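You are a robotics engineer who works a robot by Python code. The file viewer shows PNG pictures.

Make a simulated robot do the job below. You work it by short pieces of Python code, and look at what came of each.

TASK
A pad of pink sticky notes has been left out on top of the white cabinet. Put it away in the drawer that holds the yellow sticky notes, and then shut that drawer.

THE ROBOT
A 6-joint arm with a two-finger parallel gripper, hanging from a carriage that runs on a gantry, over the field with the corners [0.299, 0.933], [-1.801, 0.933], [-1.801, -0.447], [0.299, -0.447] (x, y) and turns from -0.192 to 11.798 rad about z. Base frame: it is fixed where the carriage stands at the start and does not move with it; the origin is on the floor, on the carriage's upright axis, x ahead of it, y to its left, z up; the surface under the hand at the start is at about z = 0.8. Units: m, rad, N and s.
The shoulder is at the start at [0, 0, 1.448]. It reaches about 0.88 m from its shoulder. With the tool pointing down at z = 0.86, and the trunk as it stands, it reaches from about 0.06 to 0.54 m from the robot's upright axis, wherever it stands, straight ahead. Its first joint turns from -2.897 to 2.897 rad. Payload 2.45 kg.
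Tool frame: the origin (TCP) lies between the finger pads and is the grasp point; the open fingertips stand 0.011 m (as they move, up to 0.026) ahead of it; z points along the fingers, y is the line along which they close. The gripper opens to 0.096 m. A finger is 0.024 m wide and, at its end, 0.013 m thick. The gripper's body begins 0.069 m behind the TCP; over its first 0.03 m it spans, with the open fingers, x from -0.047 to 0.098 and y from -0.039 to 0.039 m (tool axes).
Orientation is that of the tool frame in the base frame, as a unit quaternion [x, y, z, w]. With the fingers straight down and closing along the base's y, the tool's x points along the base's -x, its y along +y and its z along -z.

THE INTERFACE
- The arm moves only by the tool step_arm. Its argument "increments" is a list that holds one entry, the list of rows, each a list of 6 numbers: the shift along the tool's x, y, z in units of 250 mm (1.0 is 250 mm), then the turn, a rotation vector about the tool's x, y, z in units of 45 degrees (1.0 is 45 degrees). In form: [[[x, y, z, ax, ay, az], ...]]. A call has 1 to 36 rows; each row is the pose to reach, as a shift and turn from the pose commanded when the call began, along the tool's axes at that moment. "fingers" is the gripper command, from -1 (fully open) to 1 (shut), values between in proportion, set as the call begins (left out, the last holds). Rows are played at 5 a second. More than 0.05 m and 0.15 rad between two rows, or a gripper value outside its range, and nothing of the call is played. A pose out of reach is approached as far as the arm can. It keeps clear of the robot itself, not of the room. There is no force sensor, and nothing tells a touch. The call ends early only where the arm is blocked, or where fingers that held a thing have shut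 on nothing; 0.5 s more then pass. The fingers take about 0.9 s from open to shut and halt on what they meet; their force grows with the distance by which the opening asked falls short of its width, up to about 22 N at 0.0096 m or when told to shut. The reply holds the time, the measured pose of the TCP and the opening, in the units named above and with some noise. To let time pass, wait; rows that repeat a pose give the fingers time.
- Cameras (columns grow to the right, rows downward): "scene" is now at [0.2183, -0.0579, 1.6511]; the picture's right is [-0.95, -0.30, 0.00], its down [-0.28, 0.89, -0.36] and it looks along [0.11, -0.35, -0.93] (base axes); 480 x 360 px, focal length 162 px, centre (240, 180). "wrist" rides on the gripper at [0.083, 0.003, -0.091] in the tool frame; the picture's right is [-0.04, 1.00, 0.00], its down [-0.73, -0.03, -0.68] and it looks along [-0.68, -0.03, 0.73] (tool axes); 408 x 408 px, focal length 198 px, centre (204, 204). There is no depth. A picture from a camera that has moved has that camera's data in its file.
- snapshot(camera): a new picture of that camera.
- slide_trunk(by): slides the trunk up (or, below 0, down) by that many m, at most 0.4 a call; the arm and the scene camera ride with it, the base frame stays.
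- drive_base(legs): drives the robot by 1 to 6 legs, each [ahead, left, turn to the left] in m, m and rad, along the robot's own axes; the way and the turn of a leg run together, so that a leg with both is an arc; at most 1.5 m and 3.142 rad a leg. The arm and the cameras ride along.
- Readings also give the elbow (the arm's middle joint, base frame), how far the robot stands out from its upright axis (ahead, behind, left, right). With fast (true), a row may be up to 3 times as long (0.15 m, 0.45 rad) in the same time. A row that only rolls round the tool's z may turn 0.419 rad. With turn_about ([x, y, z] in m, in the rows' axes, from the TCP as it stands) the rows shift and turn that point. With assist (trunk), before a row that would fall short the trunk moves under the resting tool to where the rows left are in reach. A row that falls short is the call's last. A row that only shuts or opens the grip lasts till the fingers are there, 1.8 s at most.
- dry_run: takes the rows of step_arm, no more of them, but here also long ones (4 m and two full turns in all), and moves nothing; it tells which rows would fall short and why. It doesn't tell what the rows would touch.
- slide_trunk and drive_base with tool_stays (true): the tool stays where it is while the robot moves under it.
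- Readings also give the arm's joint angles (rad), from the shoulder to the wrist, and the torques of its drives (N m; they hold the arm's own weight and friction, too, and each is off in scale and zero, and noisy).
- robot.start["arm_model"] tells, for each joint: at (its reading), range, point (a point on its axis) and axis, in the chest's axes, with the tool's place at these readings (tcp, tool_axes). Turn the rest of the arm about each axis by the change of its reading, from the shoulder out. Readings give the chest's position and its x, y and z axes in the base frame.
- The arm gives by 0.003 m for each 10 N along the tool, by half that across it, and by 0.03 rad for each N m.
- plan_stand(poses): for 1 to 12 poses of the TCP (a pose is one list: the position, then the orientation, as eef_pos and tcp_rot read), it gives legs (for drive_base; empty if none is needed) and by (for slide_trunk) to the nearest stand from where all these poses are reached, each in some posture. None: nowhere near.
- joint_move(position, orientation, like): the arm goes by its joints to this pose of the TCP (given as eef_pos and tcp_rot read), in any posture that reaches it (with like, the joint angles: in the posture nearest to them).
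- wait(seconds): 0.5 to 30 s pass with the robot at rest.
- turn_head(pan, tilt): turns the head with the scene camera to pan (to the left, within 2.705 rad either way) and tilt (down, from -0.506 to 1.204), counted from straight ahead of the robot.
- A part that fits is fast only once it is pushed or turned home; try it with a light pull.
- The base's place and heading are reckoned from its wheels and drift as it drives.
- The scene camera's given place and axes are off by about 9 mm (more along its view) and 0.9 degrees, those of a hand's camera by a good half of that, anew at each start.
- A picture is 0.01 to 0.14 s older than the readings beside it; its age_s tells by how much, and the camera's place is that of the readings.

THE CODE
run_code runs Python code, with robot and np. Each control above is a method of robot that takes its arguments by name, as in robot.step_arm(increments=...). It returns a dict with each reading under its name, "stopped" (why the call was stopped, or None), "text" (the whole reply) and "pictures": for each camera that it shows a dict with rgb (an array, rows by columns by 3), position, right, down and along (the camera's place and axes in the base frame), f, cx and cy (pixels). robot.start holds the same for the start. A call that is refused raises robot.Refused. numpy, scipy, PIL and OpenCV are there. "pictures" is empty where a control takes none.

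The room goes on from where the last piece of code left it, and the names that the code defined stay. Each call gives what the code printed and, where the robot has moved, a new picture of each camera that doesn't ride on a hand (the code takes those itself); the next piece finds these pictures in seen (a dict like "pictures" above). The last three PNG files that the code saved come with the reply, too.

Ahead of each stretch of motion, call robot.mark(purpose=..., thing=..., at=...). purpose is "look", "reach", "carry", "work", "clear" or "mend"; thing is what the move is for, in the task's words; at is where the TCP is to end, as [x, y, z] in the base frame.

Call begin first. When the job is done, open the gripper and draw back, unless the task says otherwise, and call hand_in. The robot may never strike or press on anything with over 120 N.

Request:
begin()

```text
The code runs in /workdir/runs/start0.
t: 0.0
eef_pos: [0.3035, -0.3035, 0.9955]
tcp_rot: [0.0, 1.0, -0.001, 0.002]
grip_width: 0.096
joint angles: [0.784, 0.3, 0.0, 1.712, 0.0, -2.011, -0.784]
joint torques: [-0.5, 18.13, 0.22, 4.2, -0.12, -0.05, -0.14]
elbow: [0.1005, -0.1004, 1.1193]
trunk travel left (down, up): [-0.402, 0.2]
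robot x, y, heading: [0.001, 0.0006, 0.002]
stands out: [0.358, 0.097, 0.097, 0.373]
chest position: [0.0001, 0.0, 1.4483]
chest axes: [[1.0, 0.0, 0.0], [0.0, 1.0, 0.0], [0.0, 0.0, 1.0]]
head pan, tilt: [-1.265, 1.199]
at 0 s; pictures: scene
```

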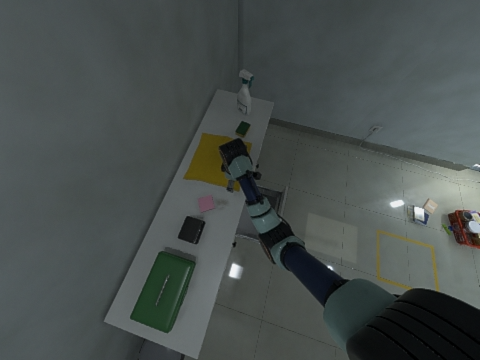

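```python
from PIL import Image
import cv2
s=robot.start
print({k:v for k,v in s.items() if k not in('pictures','text')})
def save(p,name,scale=3,crop=None,gain=1.0):
    im=p['rgb']
    if crop: im=im[crop[1]:crop[3],crop[0]:crop[2]]
    im=np.clip(im.astype(float)*gain,0,255).astype(np.uint8)
    Image.fromarray(im).resize((im.shape[1]*scale,im.shape[0]*scale),Image.BICUBIC).save(name)
r=robot.snapshot(camera='scene'); ps=r['pictures']['scene']
print({k:v for k,v in ps.items() if k!='rgb'})
r=robot.snapshot(camera='wrist'); pw=r['pictures']['wrist']
print({k:v for k,v in pw.items() if k!='rgb'})
save(ps,'s.png',3,gain=1.4); save(pw,'w.png',2,gain=1.2)
```

```text
{'stopped': None, 't': 0.0, 'eef_pos': [0.3035, -0.3035, 0.9955], 'tcp_rot': [0.0, 1.0, -0.001, 0.002], 'grip_width': 0.096, 'joint angles': [0.784, 0.3, 0.0, 1.712, 0.0, -2.011, -0.784], 'joint torques': [-0.5, 18.13, 0.22, 4.2, -0.12, -0.05, -0.14], 'elbow': [0.1005, -0.1004, 1.1193], 'trunk travel left (down, up)': [-0.402, 0.2], 'robot x, y, heading': [0.001, 0.0006, 0.002], 'stands out': [0.358, 0.097, 0.097, 0.373], 'chest position': [0.0001, 0.0, 1.4483], 'chest axes': [[1.0, 0.0, 0.0], [0.0, 1.0, 0.0], [0.0, 0.0, 1.0]], 'head pan, tilt': [-1.265, 1.199], 'arm_model': {'at': [0.78418, 0.29967, 0.0, 1.71217, 0.0, -2.0101, -0.784], 'range': [[-2.86234, 2.86234], [-1.15192, 2.16421], [0.0, 0.0], [0.03491, 2.56563], [-2.86234, 2.86234], [-2.00713, 0.95993], [-3.00197, 3.00197]], 'point': [[0.0, 0.0, 0.1009], [0.0, 0.0, 0.0], [0.0222, -0.0221, -0.1014], [0.0987, -0.0984, -0.3274], [0.172, -0.1715, -0.3189], [0.3043, -0.3035, -0.2306], [0.3044, -0.3036, -0.3006]], 'axis': [[0.0, 0.0, -1.0], [-0.7062, -0.708, 0.0], [0.0, 0.0, 0.0], [-0.7062, -0.708, 0.0], [0.6403, -0.6386, 0.4269], [-0.7062, -0.708, 0.0], [0.0013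, -0.0013, -1.0]], 'slides': [False, False, False, False, False, False, False], 'tcp': [0.3046, -0.3038, -0.4522], 'tool_axes': [[-1.0, 0.0001, -0.0013], [0.0001, 1.0, -0.0013], [0.0013, -0.0013, -1.0]]}}
{'position': array([ 0.2183, -0.0579,  1.6511]), 'right': array([-0.9537, -0.3009,  0.    ]), 'down': array([-0.2802,  0.8882, -0.364 ]), 'along': array([ 0.1095, -0.3472, -0.9314]), 'f': 161.9, 'cx': 240.0, 'cy': 180.0, 'age_s': 0.112}
{'position': array([ 0.2205, -0.302 ,  1.0857]), 'right': array([ 0.04  ,  0.9992, -0.0025]), 'down': array([ 0.7326, -0.0276,  0.6801]), 'along': array([ 0.6795, -0.0289, -0.7332]), 'f': 198.1, 'cx': 204.0, 'cy': 204.0, 'age_s': 0.127}
at 0 s; pictures: s.png, w.png
```

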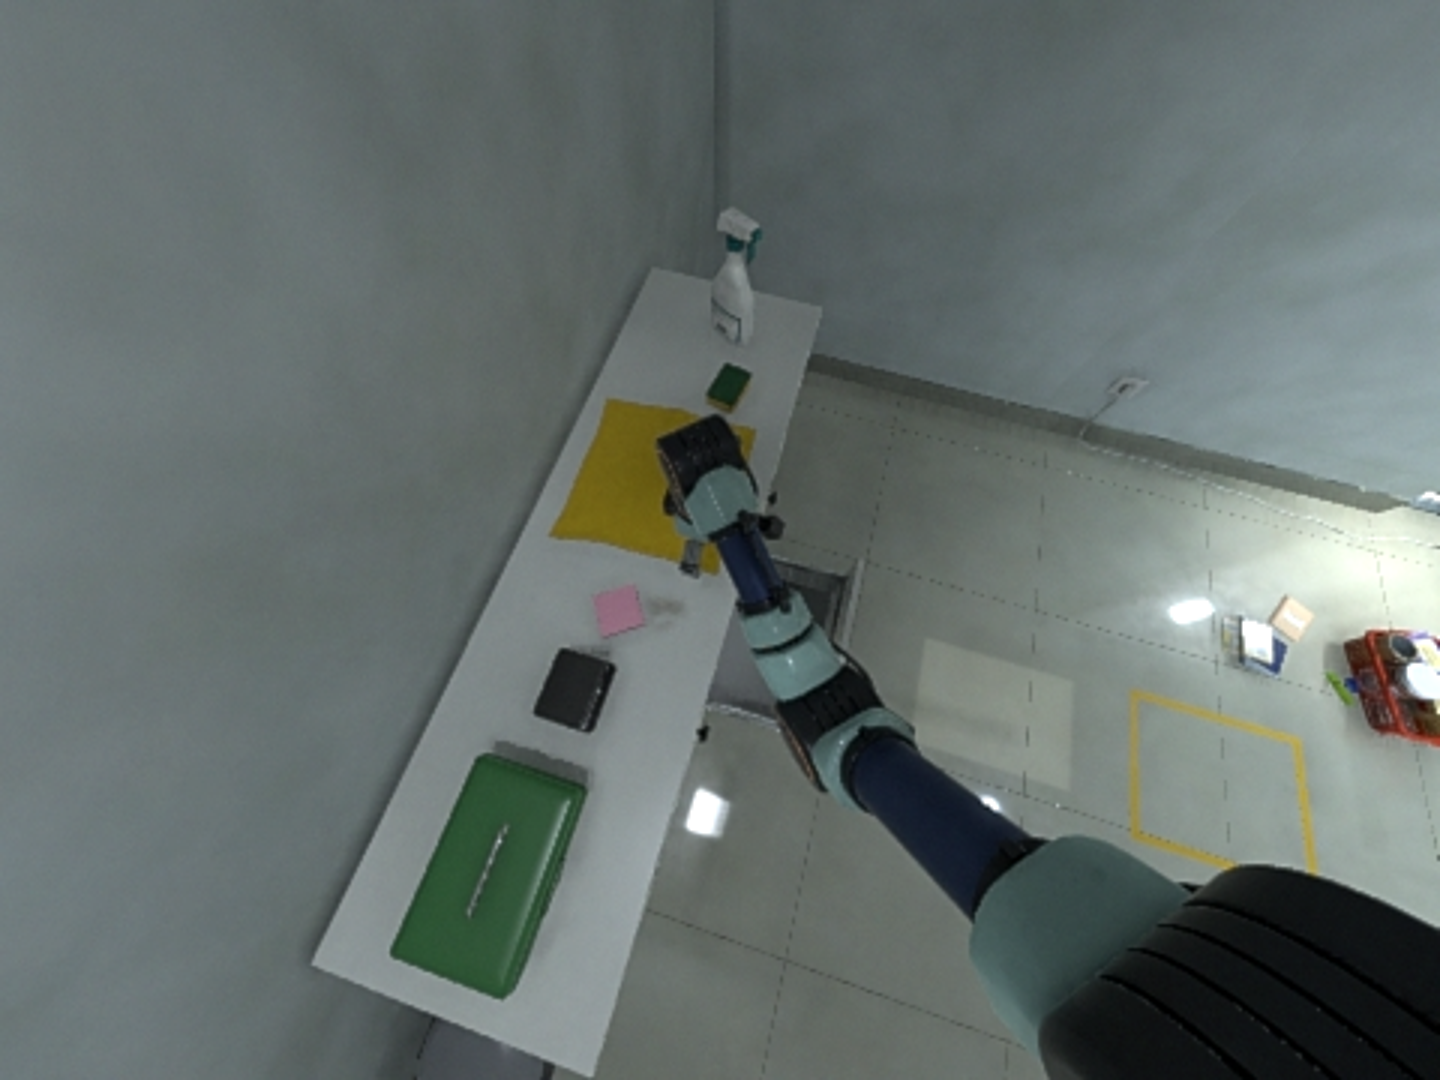

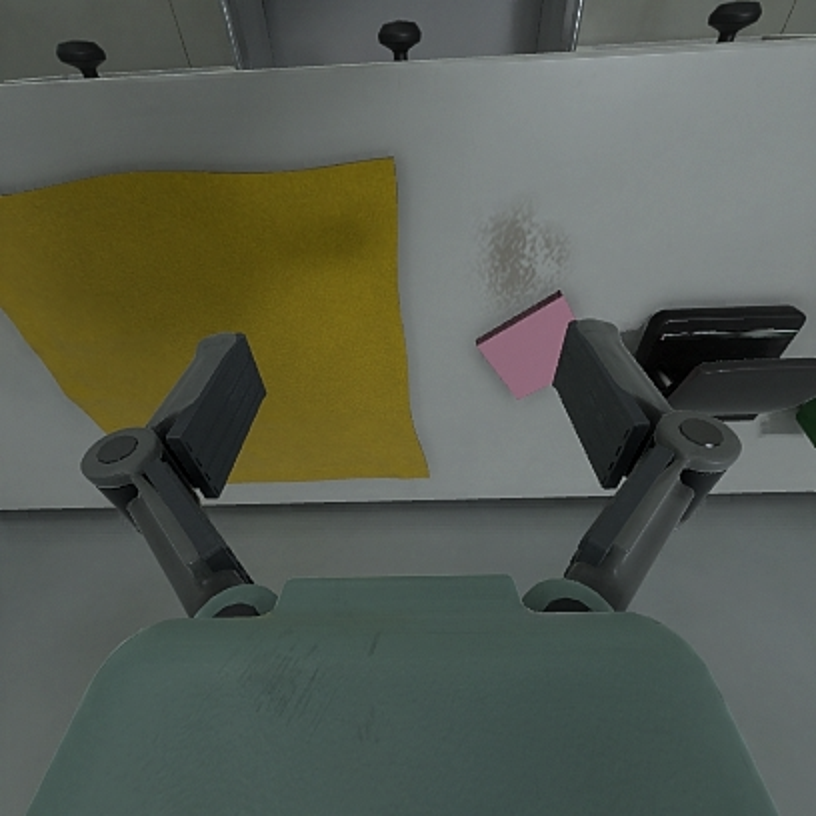

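```python
def ray(p,u,v):
    d=p['along']+p['right']*(u-p['cx'])/p['f']+p['down']*(v-p['cy'])/p['f']
    return np.array(p['position']),d/np.linalg.norm(d)
def onz(p,u,v,z):
    o,d=ray(p,u,v); return o+d*(z-o[2])/d[2]
def onx(p,u,v,x):
    o,d=ray(p,u,v); return o+d*(x-o[0])/d[0]
def tri(*obs):
    A=np.zeros((3,3));b=np.zeros(3);rs=[]
    for p,u,v in obs:
        o,d=ray(p,u,v);M=np.eye(3)-np.outer(d,d);A+=M;b+=M@o;rs.append((o,M))
    X=np.linalg.solve(A,b)
    return X,[float(np.linalg.norm(M@(X-o))) for o,M in rs]
def proj(p,X):
    d=np.array(X)-p['position']; z=d@p['along']
    return p['cx']+p['f']*(d@p['right'])/z,p['cy']+p['f']*(d@p['down'])/z
np.set_printoptions(precision=4,suppress=True)
for n,(u,v) in dict(c1=(651,267),c2=(823,307),c3=(593,1077),c4=(312,963),p1=(594,595),p2=(636,585),p3=(645,624),p4=(603,636)).items():
    print(n,onz(ps,u/3,v/3,0.8))
for n,(u,v) in dict(p1=(476,345),p2=(561,294),p4=(520,399),e1=(0,84),e2=(816,38),b1=(0,510),b2=(816,490)).items():
    print(n,onz(pw,u/2,v/2,0.8))
print(tri((ps,703/3,733/3),(pw,735/2,16/2)))
print(tri((ps,773/3,498/3),(pw,80/2,53/2)))
print(tri((ps,636/3,585/3),(pw,476/2,345/2)))
print(tri((ps,645/3,624/3),(pw,561/2,294/2)))
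print(tri((ps,551/3,536/3),(pw,429/2,477/2)))
save(ps,'s.png',8,crop=(180,150,320,270),gain=1.8)
```

```text
c1 [ 0.6896 -0.999   0.8   ]
c2 [ 0.2652 -0.9993  0.8   ]
c3 [0.2496 0.3974 0.8   ]
c4 [0.6728 0.4051 0.8   ]
p1 [ 0.5029 -0.2054  0.8   ]
p2 [ 0.4374 -0.2456  0.8   ]
p3 [ 0.3966 -0.1838  0.8   ]
p4 [ 0.4591 -0.142   0.8   ]
p1 [ 0.4139 -0.2521  0.8   ]
p2 [ 0.3693 -0.1899  0.8   ]
p4 [ 0.4775 -0.2051  0.8   ]
e1 [ 0.2292 -0.5319  0.8   ]
e2 [ 0.2281 -0.0882  0.8   ]
b1 [ 0.6458 -0.8497  0.8   ]
b2 [0.6393 0.1754 0.8   ]
(array([ 0.2322, -0.0437,  0.6461]), [0.015587835601770546, 0.015587835601770603])
(array([ 0.232 , -0.4734,  0.8201]), [0.014692241328694849, 0.01469224132869473])
(array([ 0.4426, -0.2493,  0.7645]), [0.005396107660798969, 0.0053961076607988104])
(array([ 0.3935, -0.1828,  0.772 ]), [0.010014289057119987, 0.010014289057119964])
(array([ 0.6391, -0.2936,  0.7687]), [0.001775994138026675, 0.0017759941380266556])
at 0 s; pictures: s.png
```

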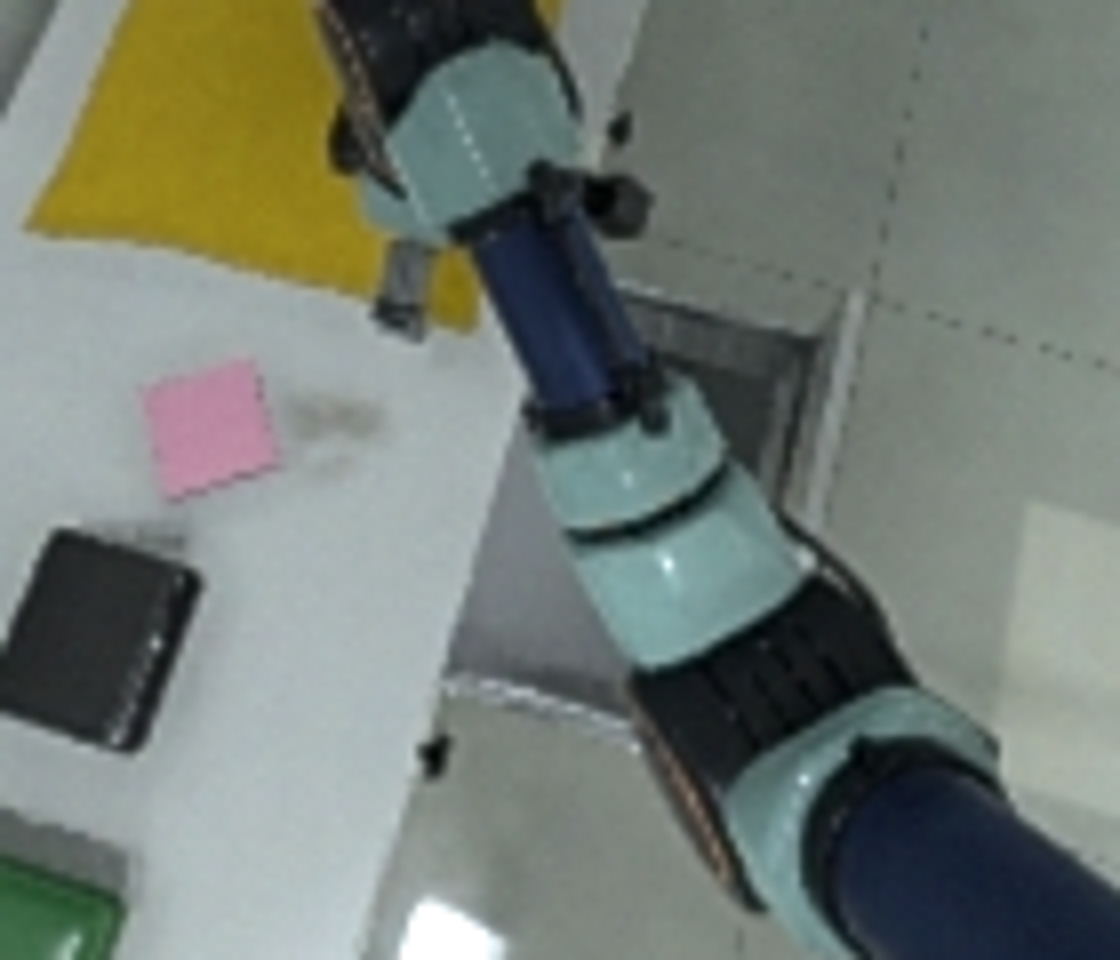

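```python
for z in (0.3,0.4,0.5,0.6,0.7):
    print(z,onz(ps,180+450/8,150+682/8,z),onz(pw,580/2,20/2,z),'|',onz(ps,180+630/8,150+292/8,z),onz(pw,230/2,30/2,z), onz(ps,180+858/8,150+290/8,z))
robot.mark(purpose='look',thing='the open drawer',at=[0.3035,-0.3035,0.9955])
r=robot.turn_head(pan=0.9,tilt=1.204)
print(r['text'])
ps2=robot.snapshot(camera='scene')['pictures']['scene']
print({k:v for k,v in ps2.items() if k!='rgb'})
save(ps2,'s.png',3,gain=1.4)
```

```text
0.3 [ 0.2643 -0.1054  0.3   ] [ 0.209  -0.0597  0.3   ] | [ 0.2009 -0.5526  0.3   ] [ 0.1992 -0.5589  0.3   ] [-0.0384 -0.6306  0.3   ]
0.4 [ 0.2609 -0.1019  0.4   ] [ 0.2104 -0.0905  0.4   ] | [ 0.2022 -0.516   0.4   ] [ 0.2019 -0.5262  0.4   ] [-0.0194 -0.5882  0.4   ]
0.5 [ 0.2575 -0.0984  0.5   ] [ 0.2119 -0.1213  0.5   ] | [ 0.2035 -0.4794  0.5   ] [ 0.2046 -0.4935  0.5   ] [-0.0004 -0.5458  0.5   ]
0.6 [ 0.2541 -0.0949  0.6   ] [ 0.2134 -0.1522  0.6   ] | [ 0.2047 -0.4428  0.6   ] [ 0.2073 -0.4608  0.6   ] [ 0.0186 -0.5034  0.6   ]
0.7 [ 0.2507 -0.0913  0.7   ] [ 0.2148 -0.183   0.7   ] | [ 0.206  -0.4062  0.7   ] [ 0.21   -0.4281  0.7   ] [ 0.0376 -0.461   0.7   ]
t: 2.4
eef_pos: [0.3035, -0.3035, 0.9955]
tcp_rot: [0.0, 1.0, -0.001, 0.002]
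grip_width: 0.096
joint angles: [0.784, 0.3, 0.0, 1.712, 0.0, -2.011, -0.784]
joint torques: [-0.73, 17.93, -0.11, 4.3, -0.08, -0.05, -0.16]
elbow: [0.1005, -0.1004, 1.1193]
trunk travel left (down, up): [-0.402, 0.2]
robot x, y, heading: [0.001, 0.0006, 0.002]
stands out: [0.358, 0.097, 0.124, 0.373]
chest position: [0.0001, 0.0, 1.4483]
chest axes: [[1.0, 0.0, 0.0], [0.0, 1.0, 0.0], [0.0, 0.0, 1.0]]
head pan, tilt: [0.899, 1.201]
{'position': array([0.2378, 0.0473, 1.651 ]), 'right': array([ 0.7821, -0.6231,  0.    ]), 'down': array([-0.5808, -0.7291, -0.362 ]), 'along': array([ 0.2256,  0.2832, -0.9322]), 'f': 161.9, 'cx': 240.0, 'cy': 180.0, 'age_s': 0.119}
at 2 s; pictures: scene, s.png
```

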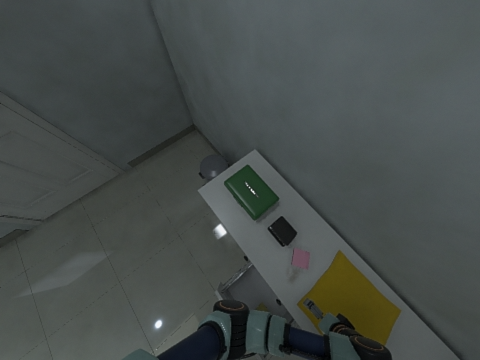

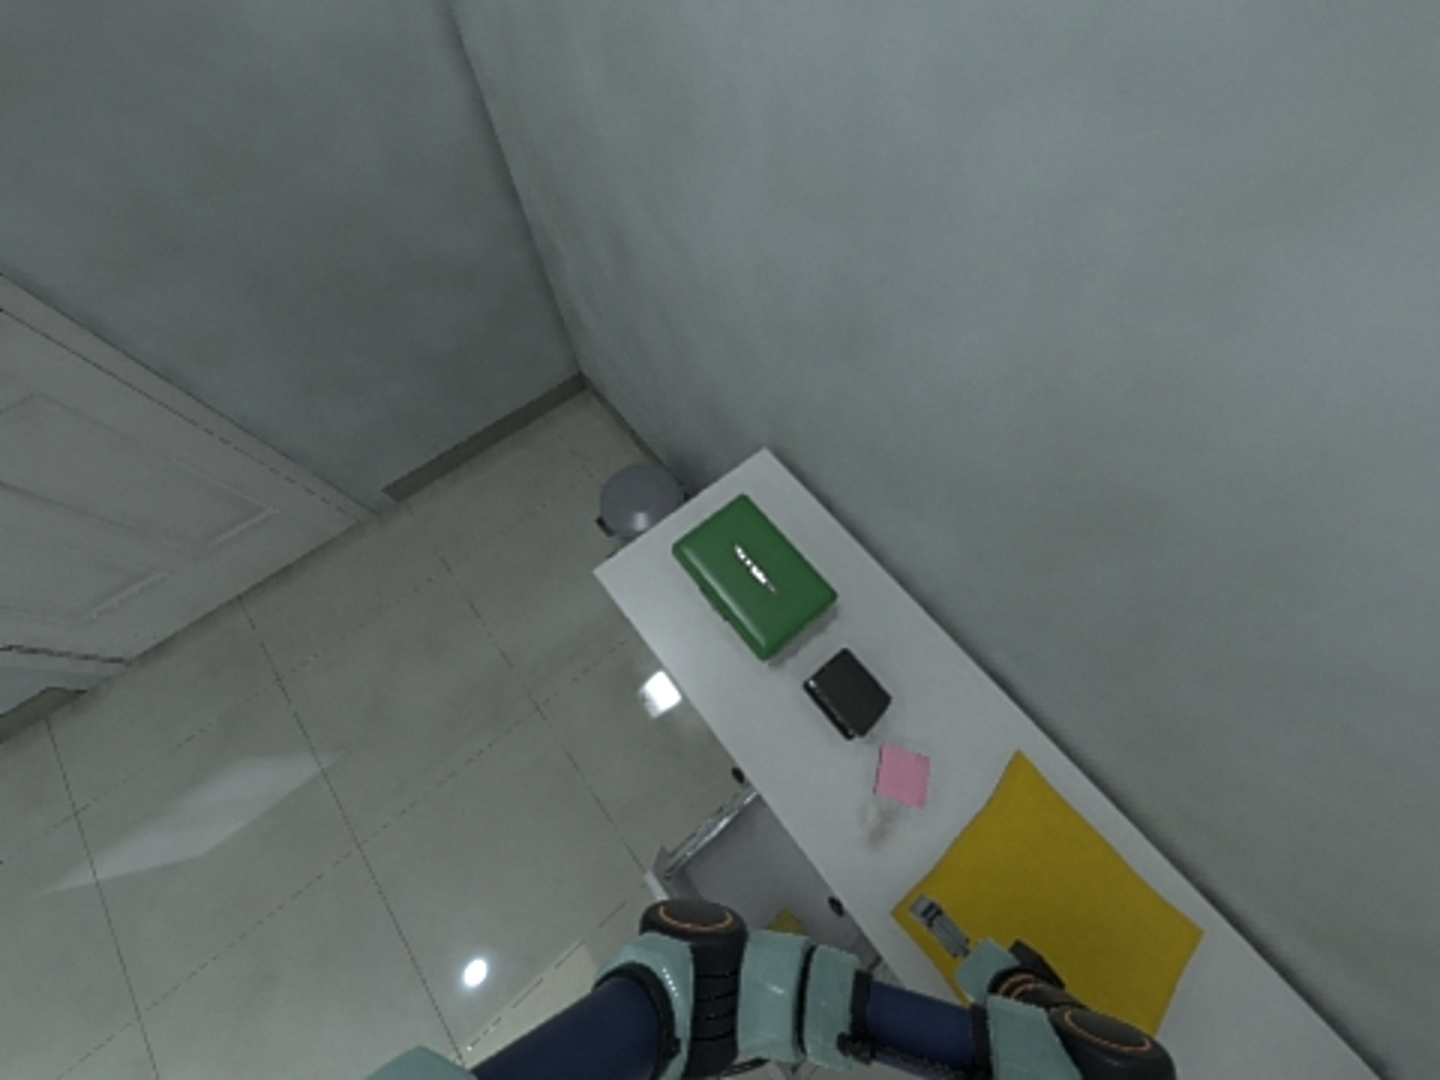

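```python
def avg(cam,n=6):
    L=[robot.snapshot(camera=cam)['pictures'][cam] for _ in range(n)]
    p=dict(L[-1]); p['rgb']=np.mean([l['rgb'].astype(float) for l in L],0)
    for k in('position','right','down','along'): p[k]=np.mean([l[k] for l in L],0)
    return p
ps2=avg('scene'); pw=avg('wrist')
save(ps2,'s.png',8,crop=(200,220,350,340),gain=1.8)
save(pw,'w.png',10,crop=(220,130,310,220),gain=1.6)
save(pw,'w2.png',4,crop=(0,0,408,80),gain=2)
```

```text
at 2 s; pictures: s.png, w.png, w2.png
```

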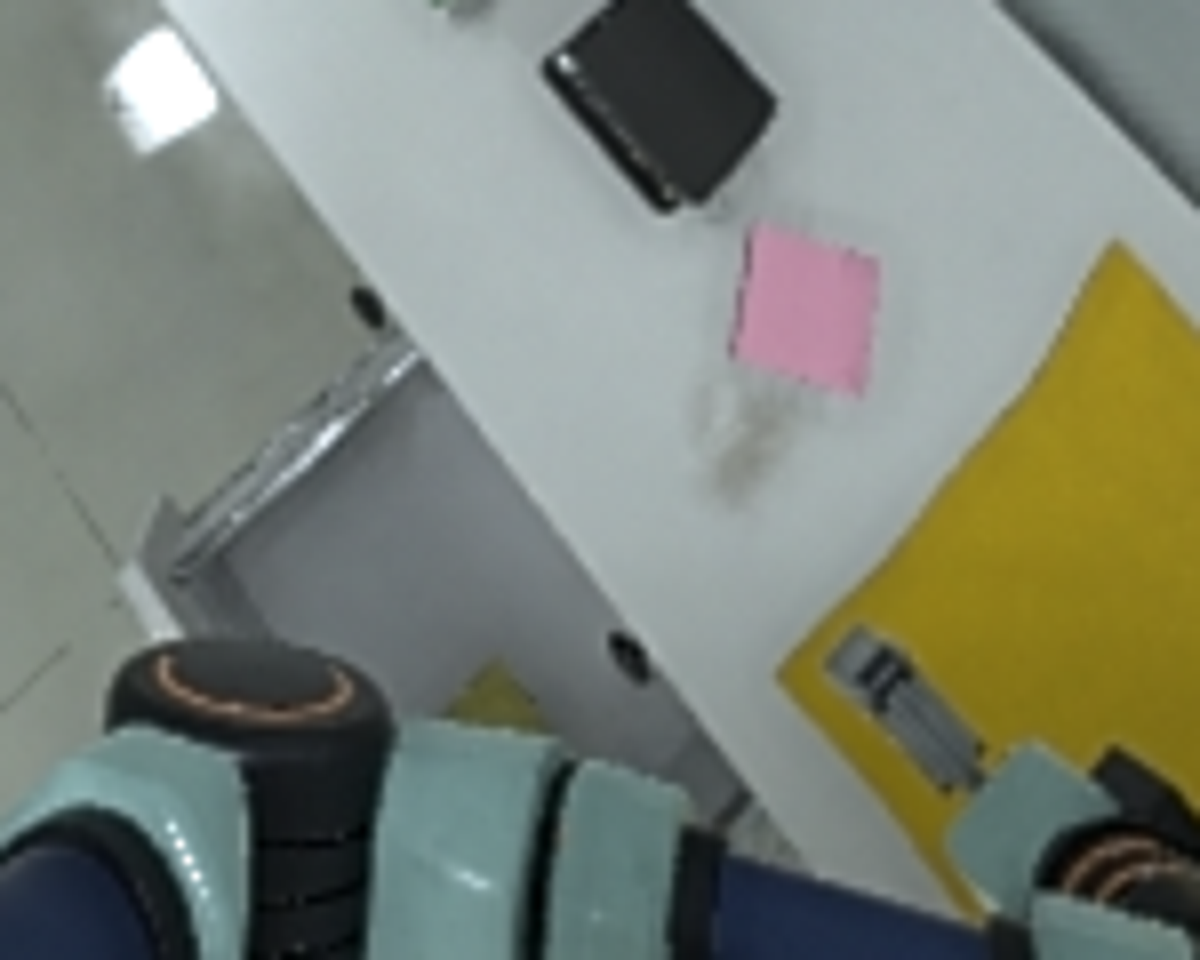

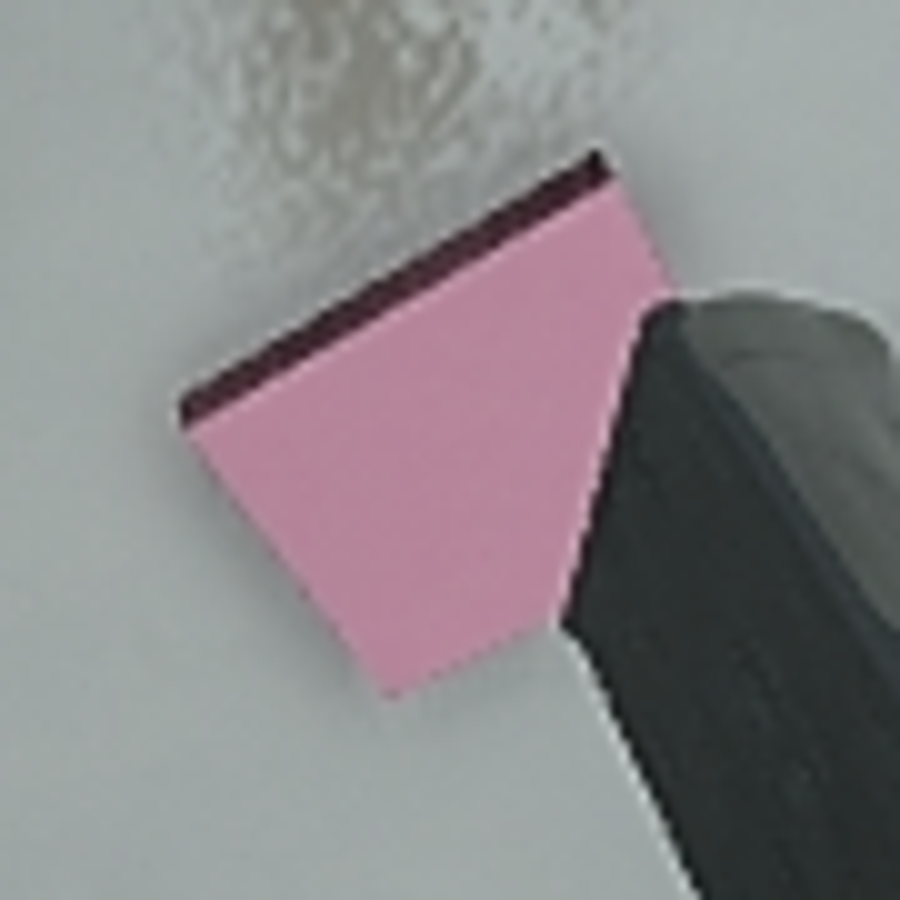

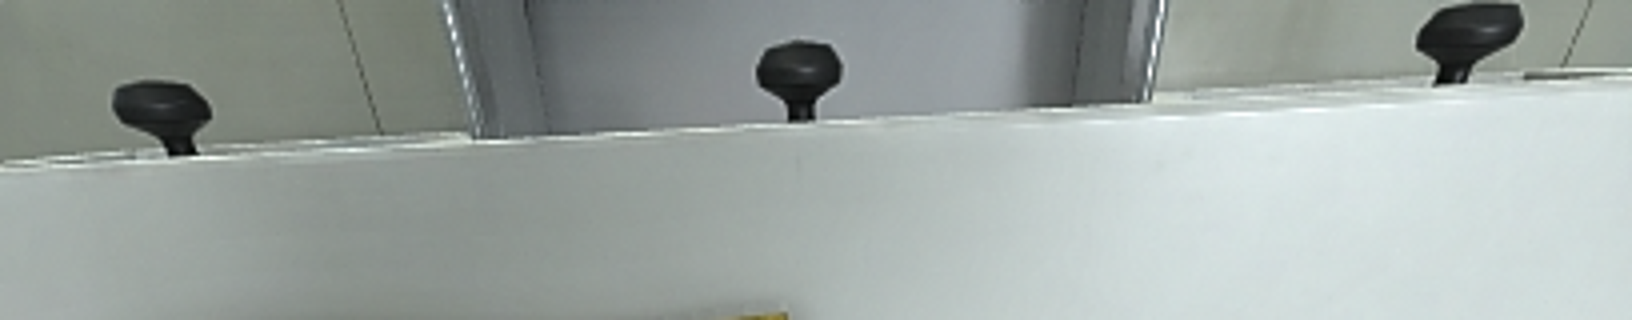

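```python
wA=(238.5,173.3);wB=(281.6,148.0);wD=(259.0,200.2)
S=lambda x,y:(200+x/8,220+y/8)
sA=S(865,398);sB=S(733,358);sC=S(753,224);sD=S(881,259)
for w,s_ in((wA,sA),(wB,sB),(wD,sD)): print(tri((pw,*w),(ps2,*s_)))
for z in (0.77,0.78,0.79,0.8,0.81):
    A,B,D=[onz(pw,*w,z) for w in(wA,wB,wD)]
    print(z,(B+D)/2,np.linalg.norm(B-A),np.linalg.norm(D-A),np.degrees(np.arctan2(*(B-A)[1::-1])),np.degrees(np.arctan2(*(D-A)[1::-1])))
    A,B,C,D=[onz(ps2,*w,z) for w in(sA,sB,sC,sD)]
    print('   s',(B+D)/2,np.linalg.norm(B-A),np.linalg.norm(D-A),np.degrees(np.arctan2(*(B-A)[1::-1])),np.degrees(np.arctan2(*(D-A)[1::-1])))
print('knobs',tri((pw,200,18),(ps2,*S(625,653))),tri((pw,368,7),(ps2,*S(367,305))))
print('cloth',tri((pw,197,78.5),(ps2,*S(778,680))),tri((pw,214.5,238.5),(ps2,*S(1116,238))))
print('corners',tri((ps,593/3,1077/3),(ps2,593/3,571/3)),tri((ps,312/3,963/3),(ps2,765/3,447/3)))
for z in(.3,.4,.5,.6): print(z,onz(ps2,*S(497,657),z),onz(ps2,*S(125,570),z),onz(ps2,*S(220,555),z))
print([onz(ps2,*S(*q),0.85) for q in ((542,68),(665,213),(697,203),(778,103))])
```

```text
(array([ 0.4179, -0.247 ,  0.7907]), [0.004370457668849106, 0.004370457668848952])
(array([ 0.3722, -0.1827,  0.7906]), [0.0037622816740693005, 0.0037622816740692055])
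(array([ 0.4806, -0.2017,  0.793 ]), [0.0050298551886544, 0.005029855188654269])
0.77 [ 0.4466 -0.1863  0.77  ] 0.08557502849159067 0.08577410270479338 125.13670964315901 34.87824445251507
   s [ 0.4276 -0.1953  0.77  ] 0.07971254566764521 0.0792765761894024 125.87390861949925 35.672777069042766
0.78 [ 0.4394 -0.1899  0.78  ] 0.08286438457358014 0.08305715298338726 125.13670964315898 34.87824445251504
   s [ 0.4255 -0.1925  0.78  ] 0.07880774946256422 0.07837672855955677 125.87390861949922 35.67277706904282
0.79 [ 0.4323 -0.1936  0.79  ] 0.08015374065556966 0.08034020326198114 125.13670964315894 34.87824445251503
   s [ 0.4233 -0.1898  0.79  ] 0.07790295325748305 0.07747688092971103 125.87390861949925 35.67277706904279
0.8 [ 0.4251 -0.1973  0.8   ] 0.0774430967375592 0.0776232535405748 125.13670964315901 34.87824445251506
   s [ 0.4212 -0.187   0.8   ] 0.07699815705240197 0.07657703329986539 125.87390861949922 35.672777069042816
0.81 [ 0.418  -0.2009  0.81  ] 0.0747324528195487 0.07490630381916868 125.13670964315897 34.878244452515055
   s [ 0.419  -0.1843  0.81  ] 0.07609336084732082 0.07567718567001966 125.87390861949929 35.67277706904279
knobs (array([ 0.216 , -0.3101,  0.6048]), [0.0012592249983074226, 0.0012592249983073818]) (array([ 0.2145, -0.0367,  0.6322]), [0.0008732448101929111, 0.0008732448101928573])
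cloth (array([ 0.2771, -0.3143,  0.7753]), [0.000477466165595624, 0.000477466165595704]) (array([ 0.6026, -0.2871,  0.79  ]), [0.007096383193671627, 0.00709638319367173])
corners (array([0.2361, 0.3723, 0.8592]), [0.012836271563799703, 0.01283627156379964]) (array([0.6289, 0.379 , 0.8558]), [0.01415029924222142, 0.014150299242221614])
0.3 [ 0.1194 -0.3472  0.3   ] [-0.0954 -0.0945  0.3   ] [-0.023  -0.1378  0.3   ]
0.4 [ 0.1282 -0.318   0.4   ] [-0.0707 -0.084   0.4   ] [-0.0037 -0.1241  0.4   ]
0.5 [ 0.1369 -0.2888  0.5   ] [-0.0461 -0.0735  0.5   ] [ 0.0156 -0.1104  0.5   ]
0.6 [ 0.1457 -0.2596  0.6   ] [-0.0214 -0.063   0.6   ] [ 0.0349 -0.0967  0.6   ]
[array([0.3807, 0.015 , 0.85  ]), array([ 0.3822, -0.0881,  0.85  ]), array([ 0.4003, -0.0957,  0.85  ]), array([ 0.4761, -0.0863,  0.85  ])]
at 2 s; pictures: none, as the robot has not moved
```

```python
from scipy.spatial.transform import Rotation as R, Slerp
cur={'p':np.array(r['eef_pos']) if 'eef_pos' in r else np.array(s['eef_pos']),'R':R.from_quat(s['tcp_rot'])}
def sync(r): cur['p']=np.array(r['eef_pos']);cur['R']=R.from_quat(r['tcp_rot'])
RD=R.from_quat([0,1,0,0])
def down(yaw,pitch=0): return R.from_euler('z',yaw,degrees=True)*R.from_euler('y',-pitch,degrees=True)*RD
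def torows(poses):
    Ri=cur['R'].inv()
    return [list(map(float,np.r_[Ri.apply(p-cur['p'])/0.25,(Ri*Q).as_rotvec()/(np.pi/4)])) for p,Q in poses]
def path(wps,v=0.035,w=0.11,blend=0.04):
    # dense polyline with rounded corners, eased in and out
    P=[cur['p']]+[np.array(a,float) for a,b in wps];Q=[cur['R']]+[b for a,b in wps]
    T=np.r_[0,np.cumsum([max(np.linalg.norm(P[i+1]-P[i])/v,(Q[i].inv()*Q[i+1]).magnitude()/w,1e-3) for i in range(len(wps))])]
    sl=Slerp(T,R.concatenate(Q));P=np.array(P)
    pos=lambda t:np.array([np.interp(t,T,P[:,k]) for k in range(3)])
    n=max(1,int(np.ceil(T[-1]+ (1 if T[-1]>2 else 0))))
    wt=np.ones(n)
    if n>3: wt[0]=wt[-1]=0.5
    ts=np.cumsum(wt)/wt.sum()*T[-1];out=[]
    for t in ts:
        t=min(t,T[-1]);h=min(blend/v,t,T[-1]-t)
        out.append((np.mean([pos(x) for x in np.linspace(t-h,t+h,9)],0),sl(t)))
    return out
def show(r): print({k:r.get(k) for k in('stopped','t','eef_pos','tcp_rot','grip_width','joint angles','joint torques','elbow','chest position')})
def go(wps,fingers=None,dry=False,assist=None,**kw):
    ps_=path(wps,**kw);rows=torows(ps_)
    if dry:
        print(len(rows),robot.dry_run(increments=[rows])['text']);return
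    a=dict(increments=[rows])
    if fingers is not None:a['fingers']=fingers
    if assist:a['assist']=assist
    r=robot.step_arm(**a);show(r)
    if r['stopped'] or np.linalg.norm(np.array(r['eef_pos'])-ps_[-1][0])>0.006: print(r['text']);sync(r)
    else: cur['p'],cur['R']=ps_[-1]
    return r
go([([0.425,-0.196,0.89],down(35))],dry=True)
go([([0.425,-0.196,0.89],down(35)),([0.425,-0.196,0.815],down(35))],dry=True)
```

```text
7 every row is in reach
9 every row is in reach
at 2 s; pictures: scene
```

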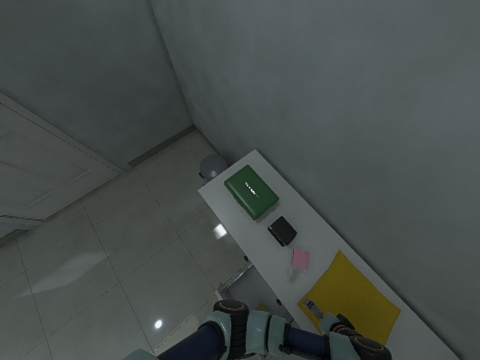

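```python
robot.mark(purpose='reach',thing='pad of pink sticky notes',at=[0.425,-0.196,0.818])
r=go([([0.425,-0.196,0.875],down(35))],fingers=-1)
pw2=avg('wrist');ps3=avg('scene')
print({k:v for k,v in pw2.items() if k!='rgb'})
save(pw2,'w.png',3,gain=1.4);save(ps3,'s.png',8,crop=(180,240,350,360),gain=1.8)
```

```text
{'stopped': None, 't': 4.3, 'eef_pos': [0.4264, -0.1967, 0.8756], 'tcp_rot': [-0.303, 0.953, 0.002, -0.004], 'grip_width': 0.096, 'joint angles': [0.433, 0.387, 0.0, 1.18, -0.002, -1.576, -1.047], 'joint torques': [-0.92, 20.24, -0.03, 4.39, -0.15, -0.14, -0.17], 'elbow': [0.1552, -0.0704, 1.1353], 'chest position': [0.0001, 0.0, 1.4484]}
{'position': array([ 0.3567, -0.2437,  0.9648]), 'right': array([-0.5443,  0.8389,  0.0059]), 'down': array([0.6221, 0.399 , 0.6737]), 'along': array([ 0.5628,  0.3703, -0.739 ]), 'f': 198.1, 'cx': 204.0, 'cy': 204.0, 'age_s': 0.12}
at 4 s; pictures: scene, w.png, s.png
```

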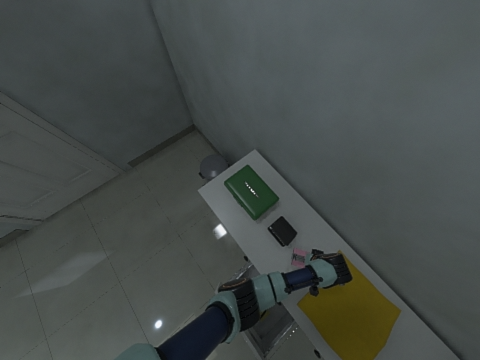

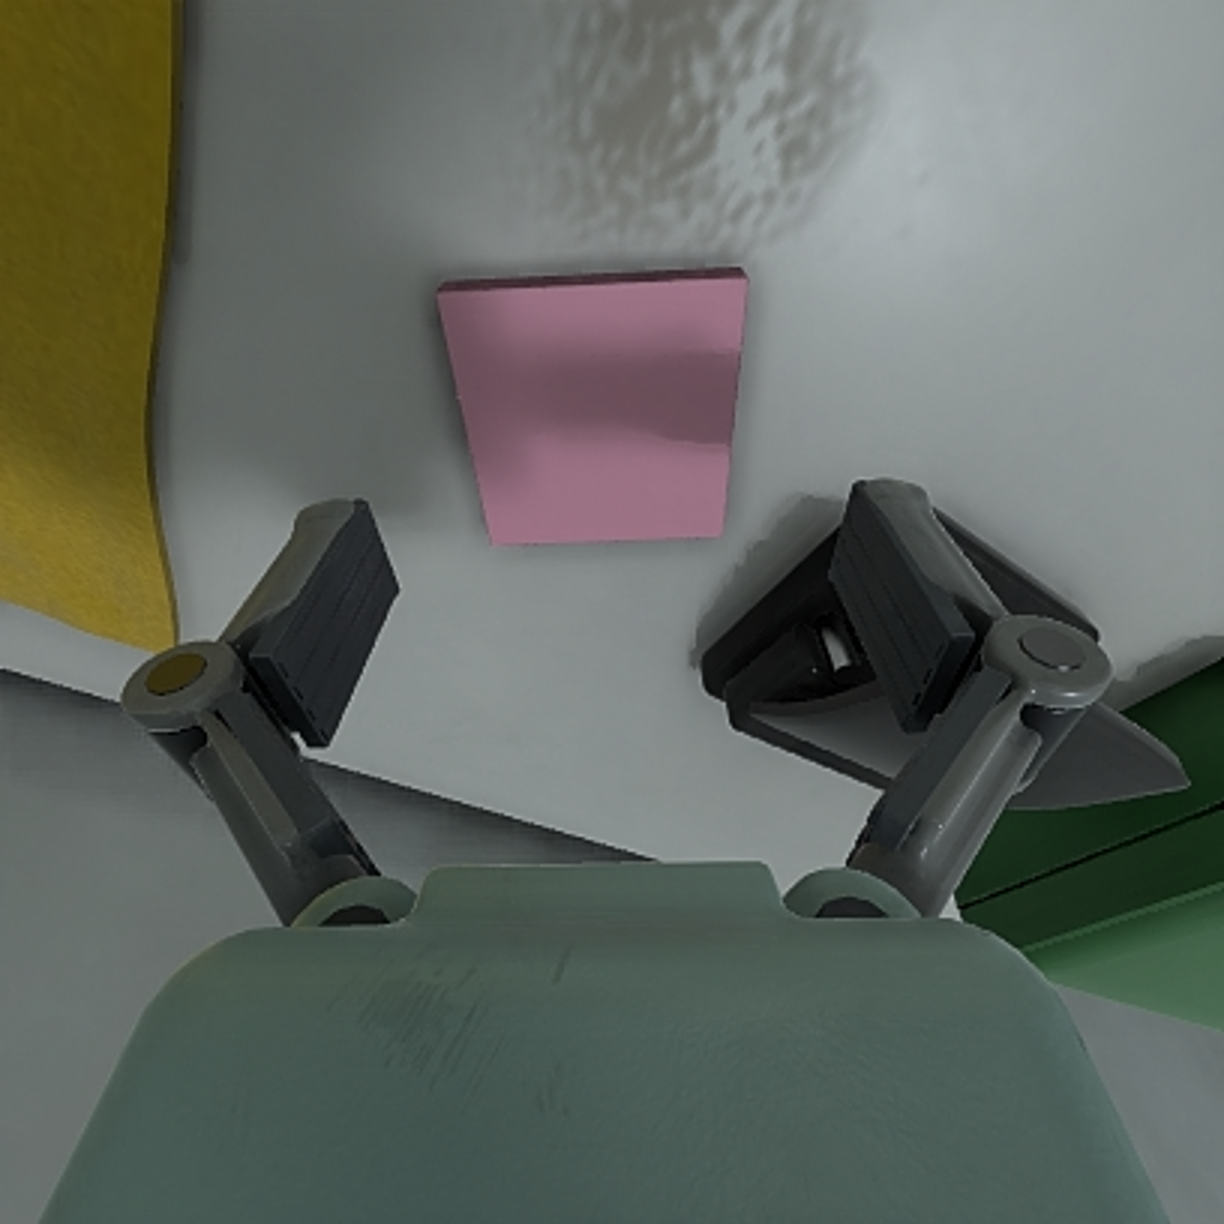

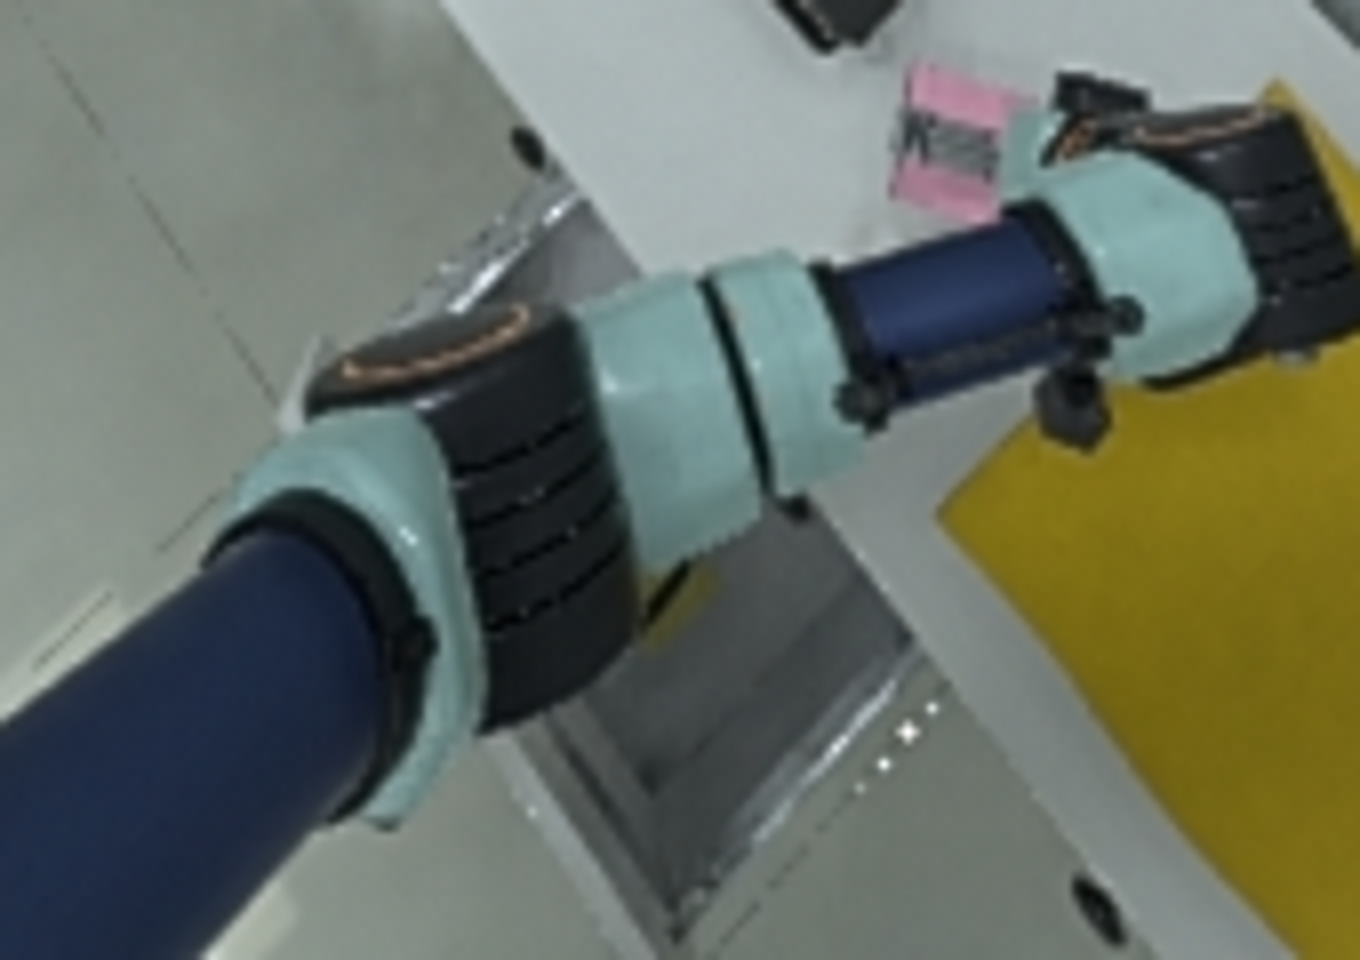

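```python
save(pw2,'w.png',10,crop=(135,80,260,190),gain=1.6)
save(pw2,'w2.png',5,crop=(30,150,380,320),gain=2.5)
A2=(438/3,292/3);B2=(749/3,277/3);C2=(722/3,537/3);D2=(491/3,545/3)
for w,s_ in((wA,A2),(wB,B2),(wD,D2)): print(tri((pw,*w),(pw2,*s_)))
for z in (0.80,0.805,0.81,0.815):
    A,B,C,D=[onz(pw2,*w,z) for w in(A2,B2,C2,D2)]
    print(z,(A+B+C+D)/4,[round(np.linalg.norm(x),4) for x in (B-A,C-B,D-C,A-D)],np.degrees(np.arctan2(*(B-A)[1::-1])),np.degrees(np.arctan2(*(D-A)[1::-1])),np.degrees(np.arctan2(*(C-B)[1::-1])))
```

```text
(array([ 0.409 , -0.2546,  0.8119]), [0.0019808529640925315, 0.00198085296409266])
(array([ 0.3686, -0.1925,  0.8048]), [0.002642428651506101, 0.0026424286515061178])
(array([ 0.4594, -0.2158,  0.8238]), [0.001847229941863412, 0.0018472299418634203])
0.8 [ 0.424 -0.203  0.8  ] [np.float64(0.0778), np.float64(0.0784), np.float64(0.0782), np.float64(0.0781)] 125.381144134863 34.897187165833486 35.221606722109925
0.805 [ 0.422  -0.2042  0.805 ] [np.float64(0.0754), np.float64(0.076), np.float64(0.0759), np.float64(0.0757)] 125.381144134863 34.89718716583349 35.221606722109925
0.81 [ 0.4199 -0.2055  0.81  ] [np.float64(0.0731), np.float64(0.0736), np.float64(0.0735), np.float64(0.0733)] 125.38114413486298 34.8971871658335 35.221606722109925
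0.815 [ 0.4179 -0.2067  0.815 ] [np.float64(0.0707), np.float64(0.0712), np.float64(0.0711), np.float64(0.071)] 125.381144134863 34.89718716583352 35.221606722109954
at 4 s; pictures: w.png, w2.png
```

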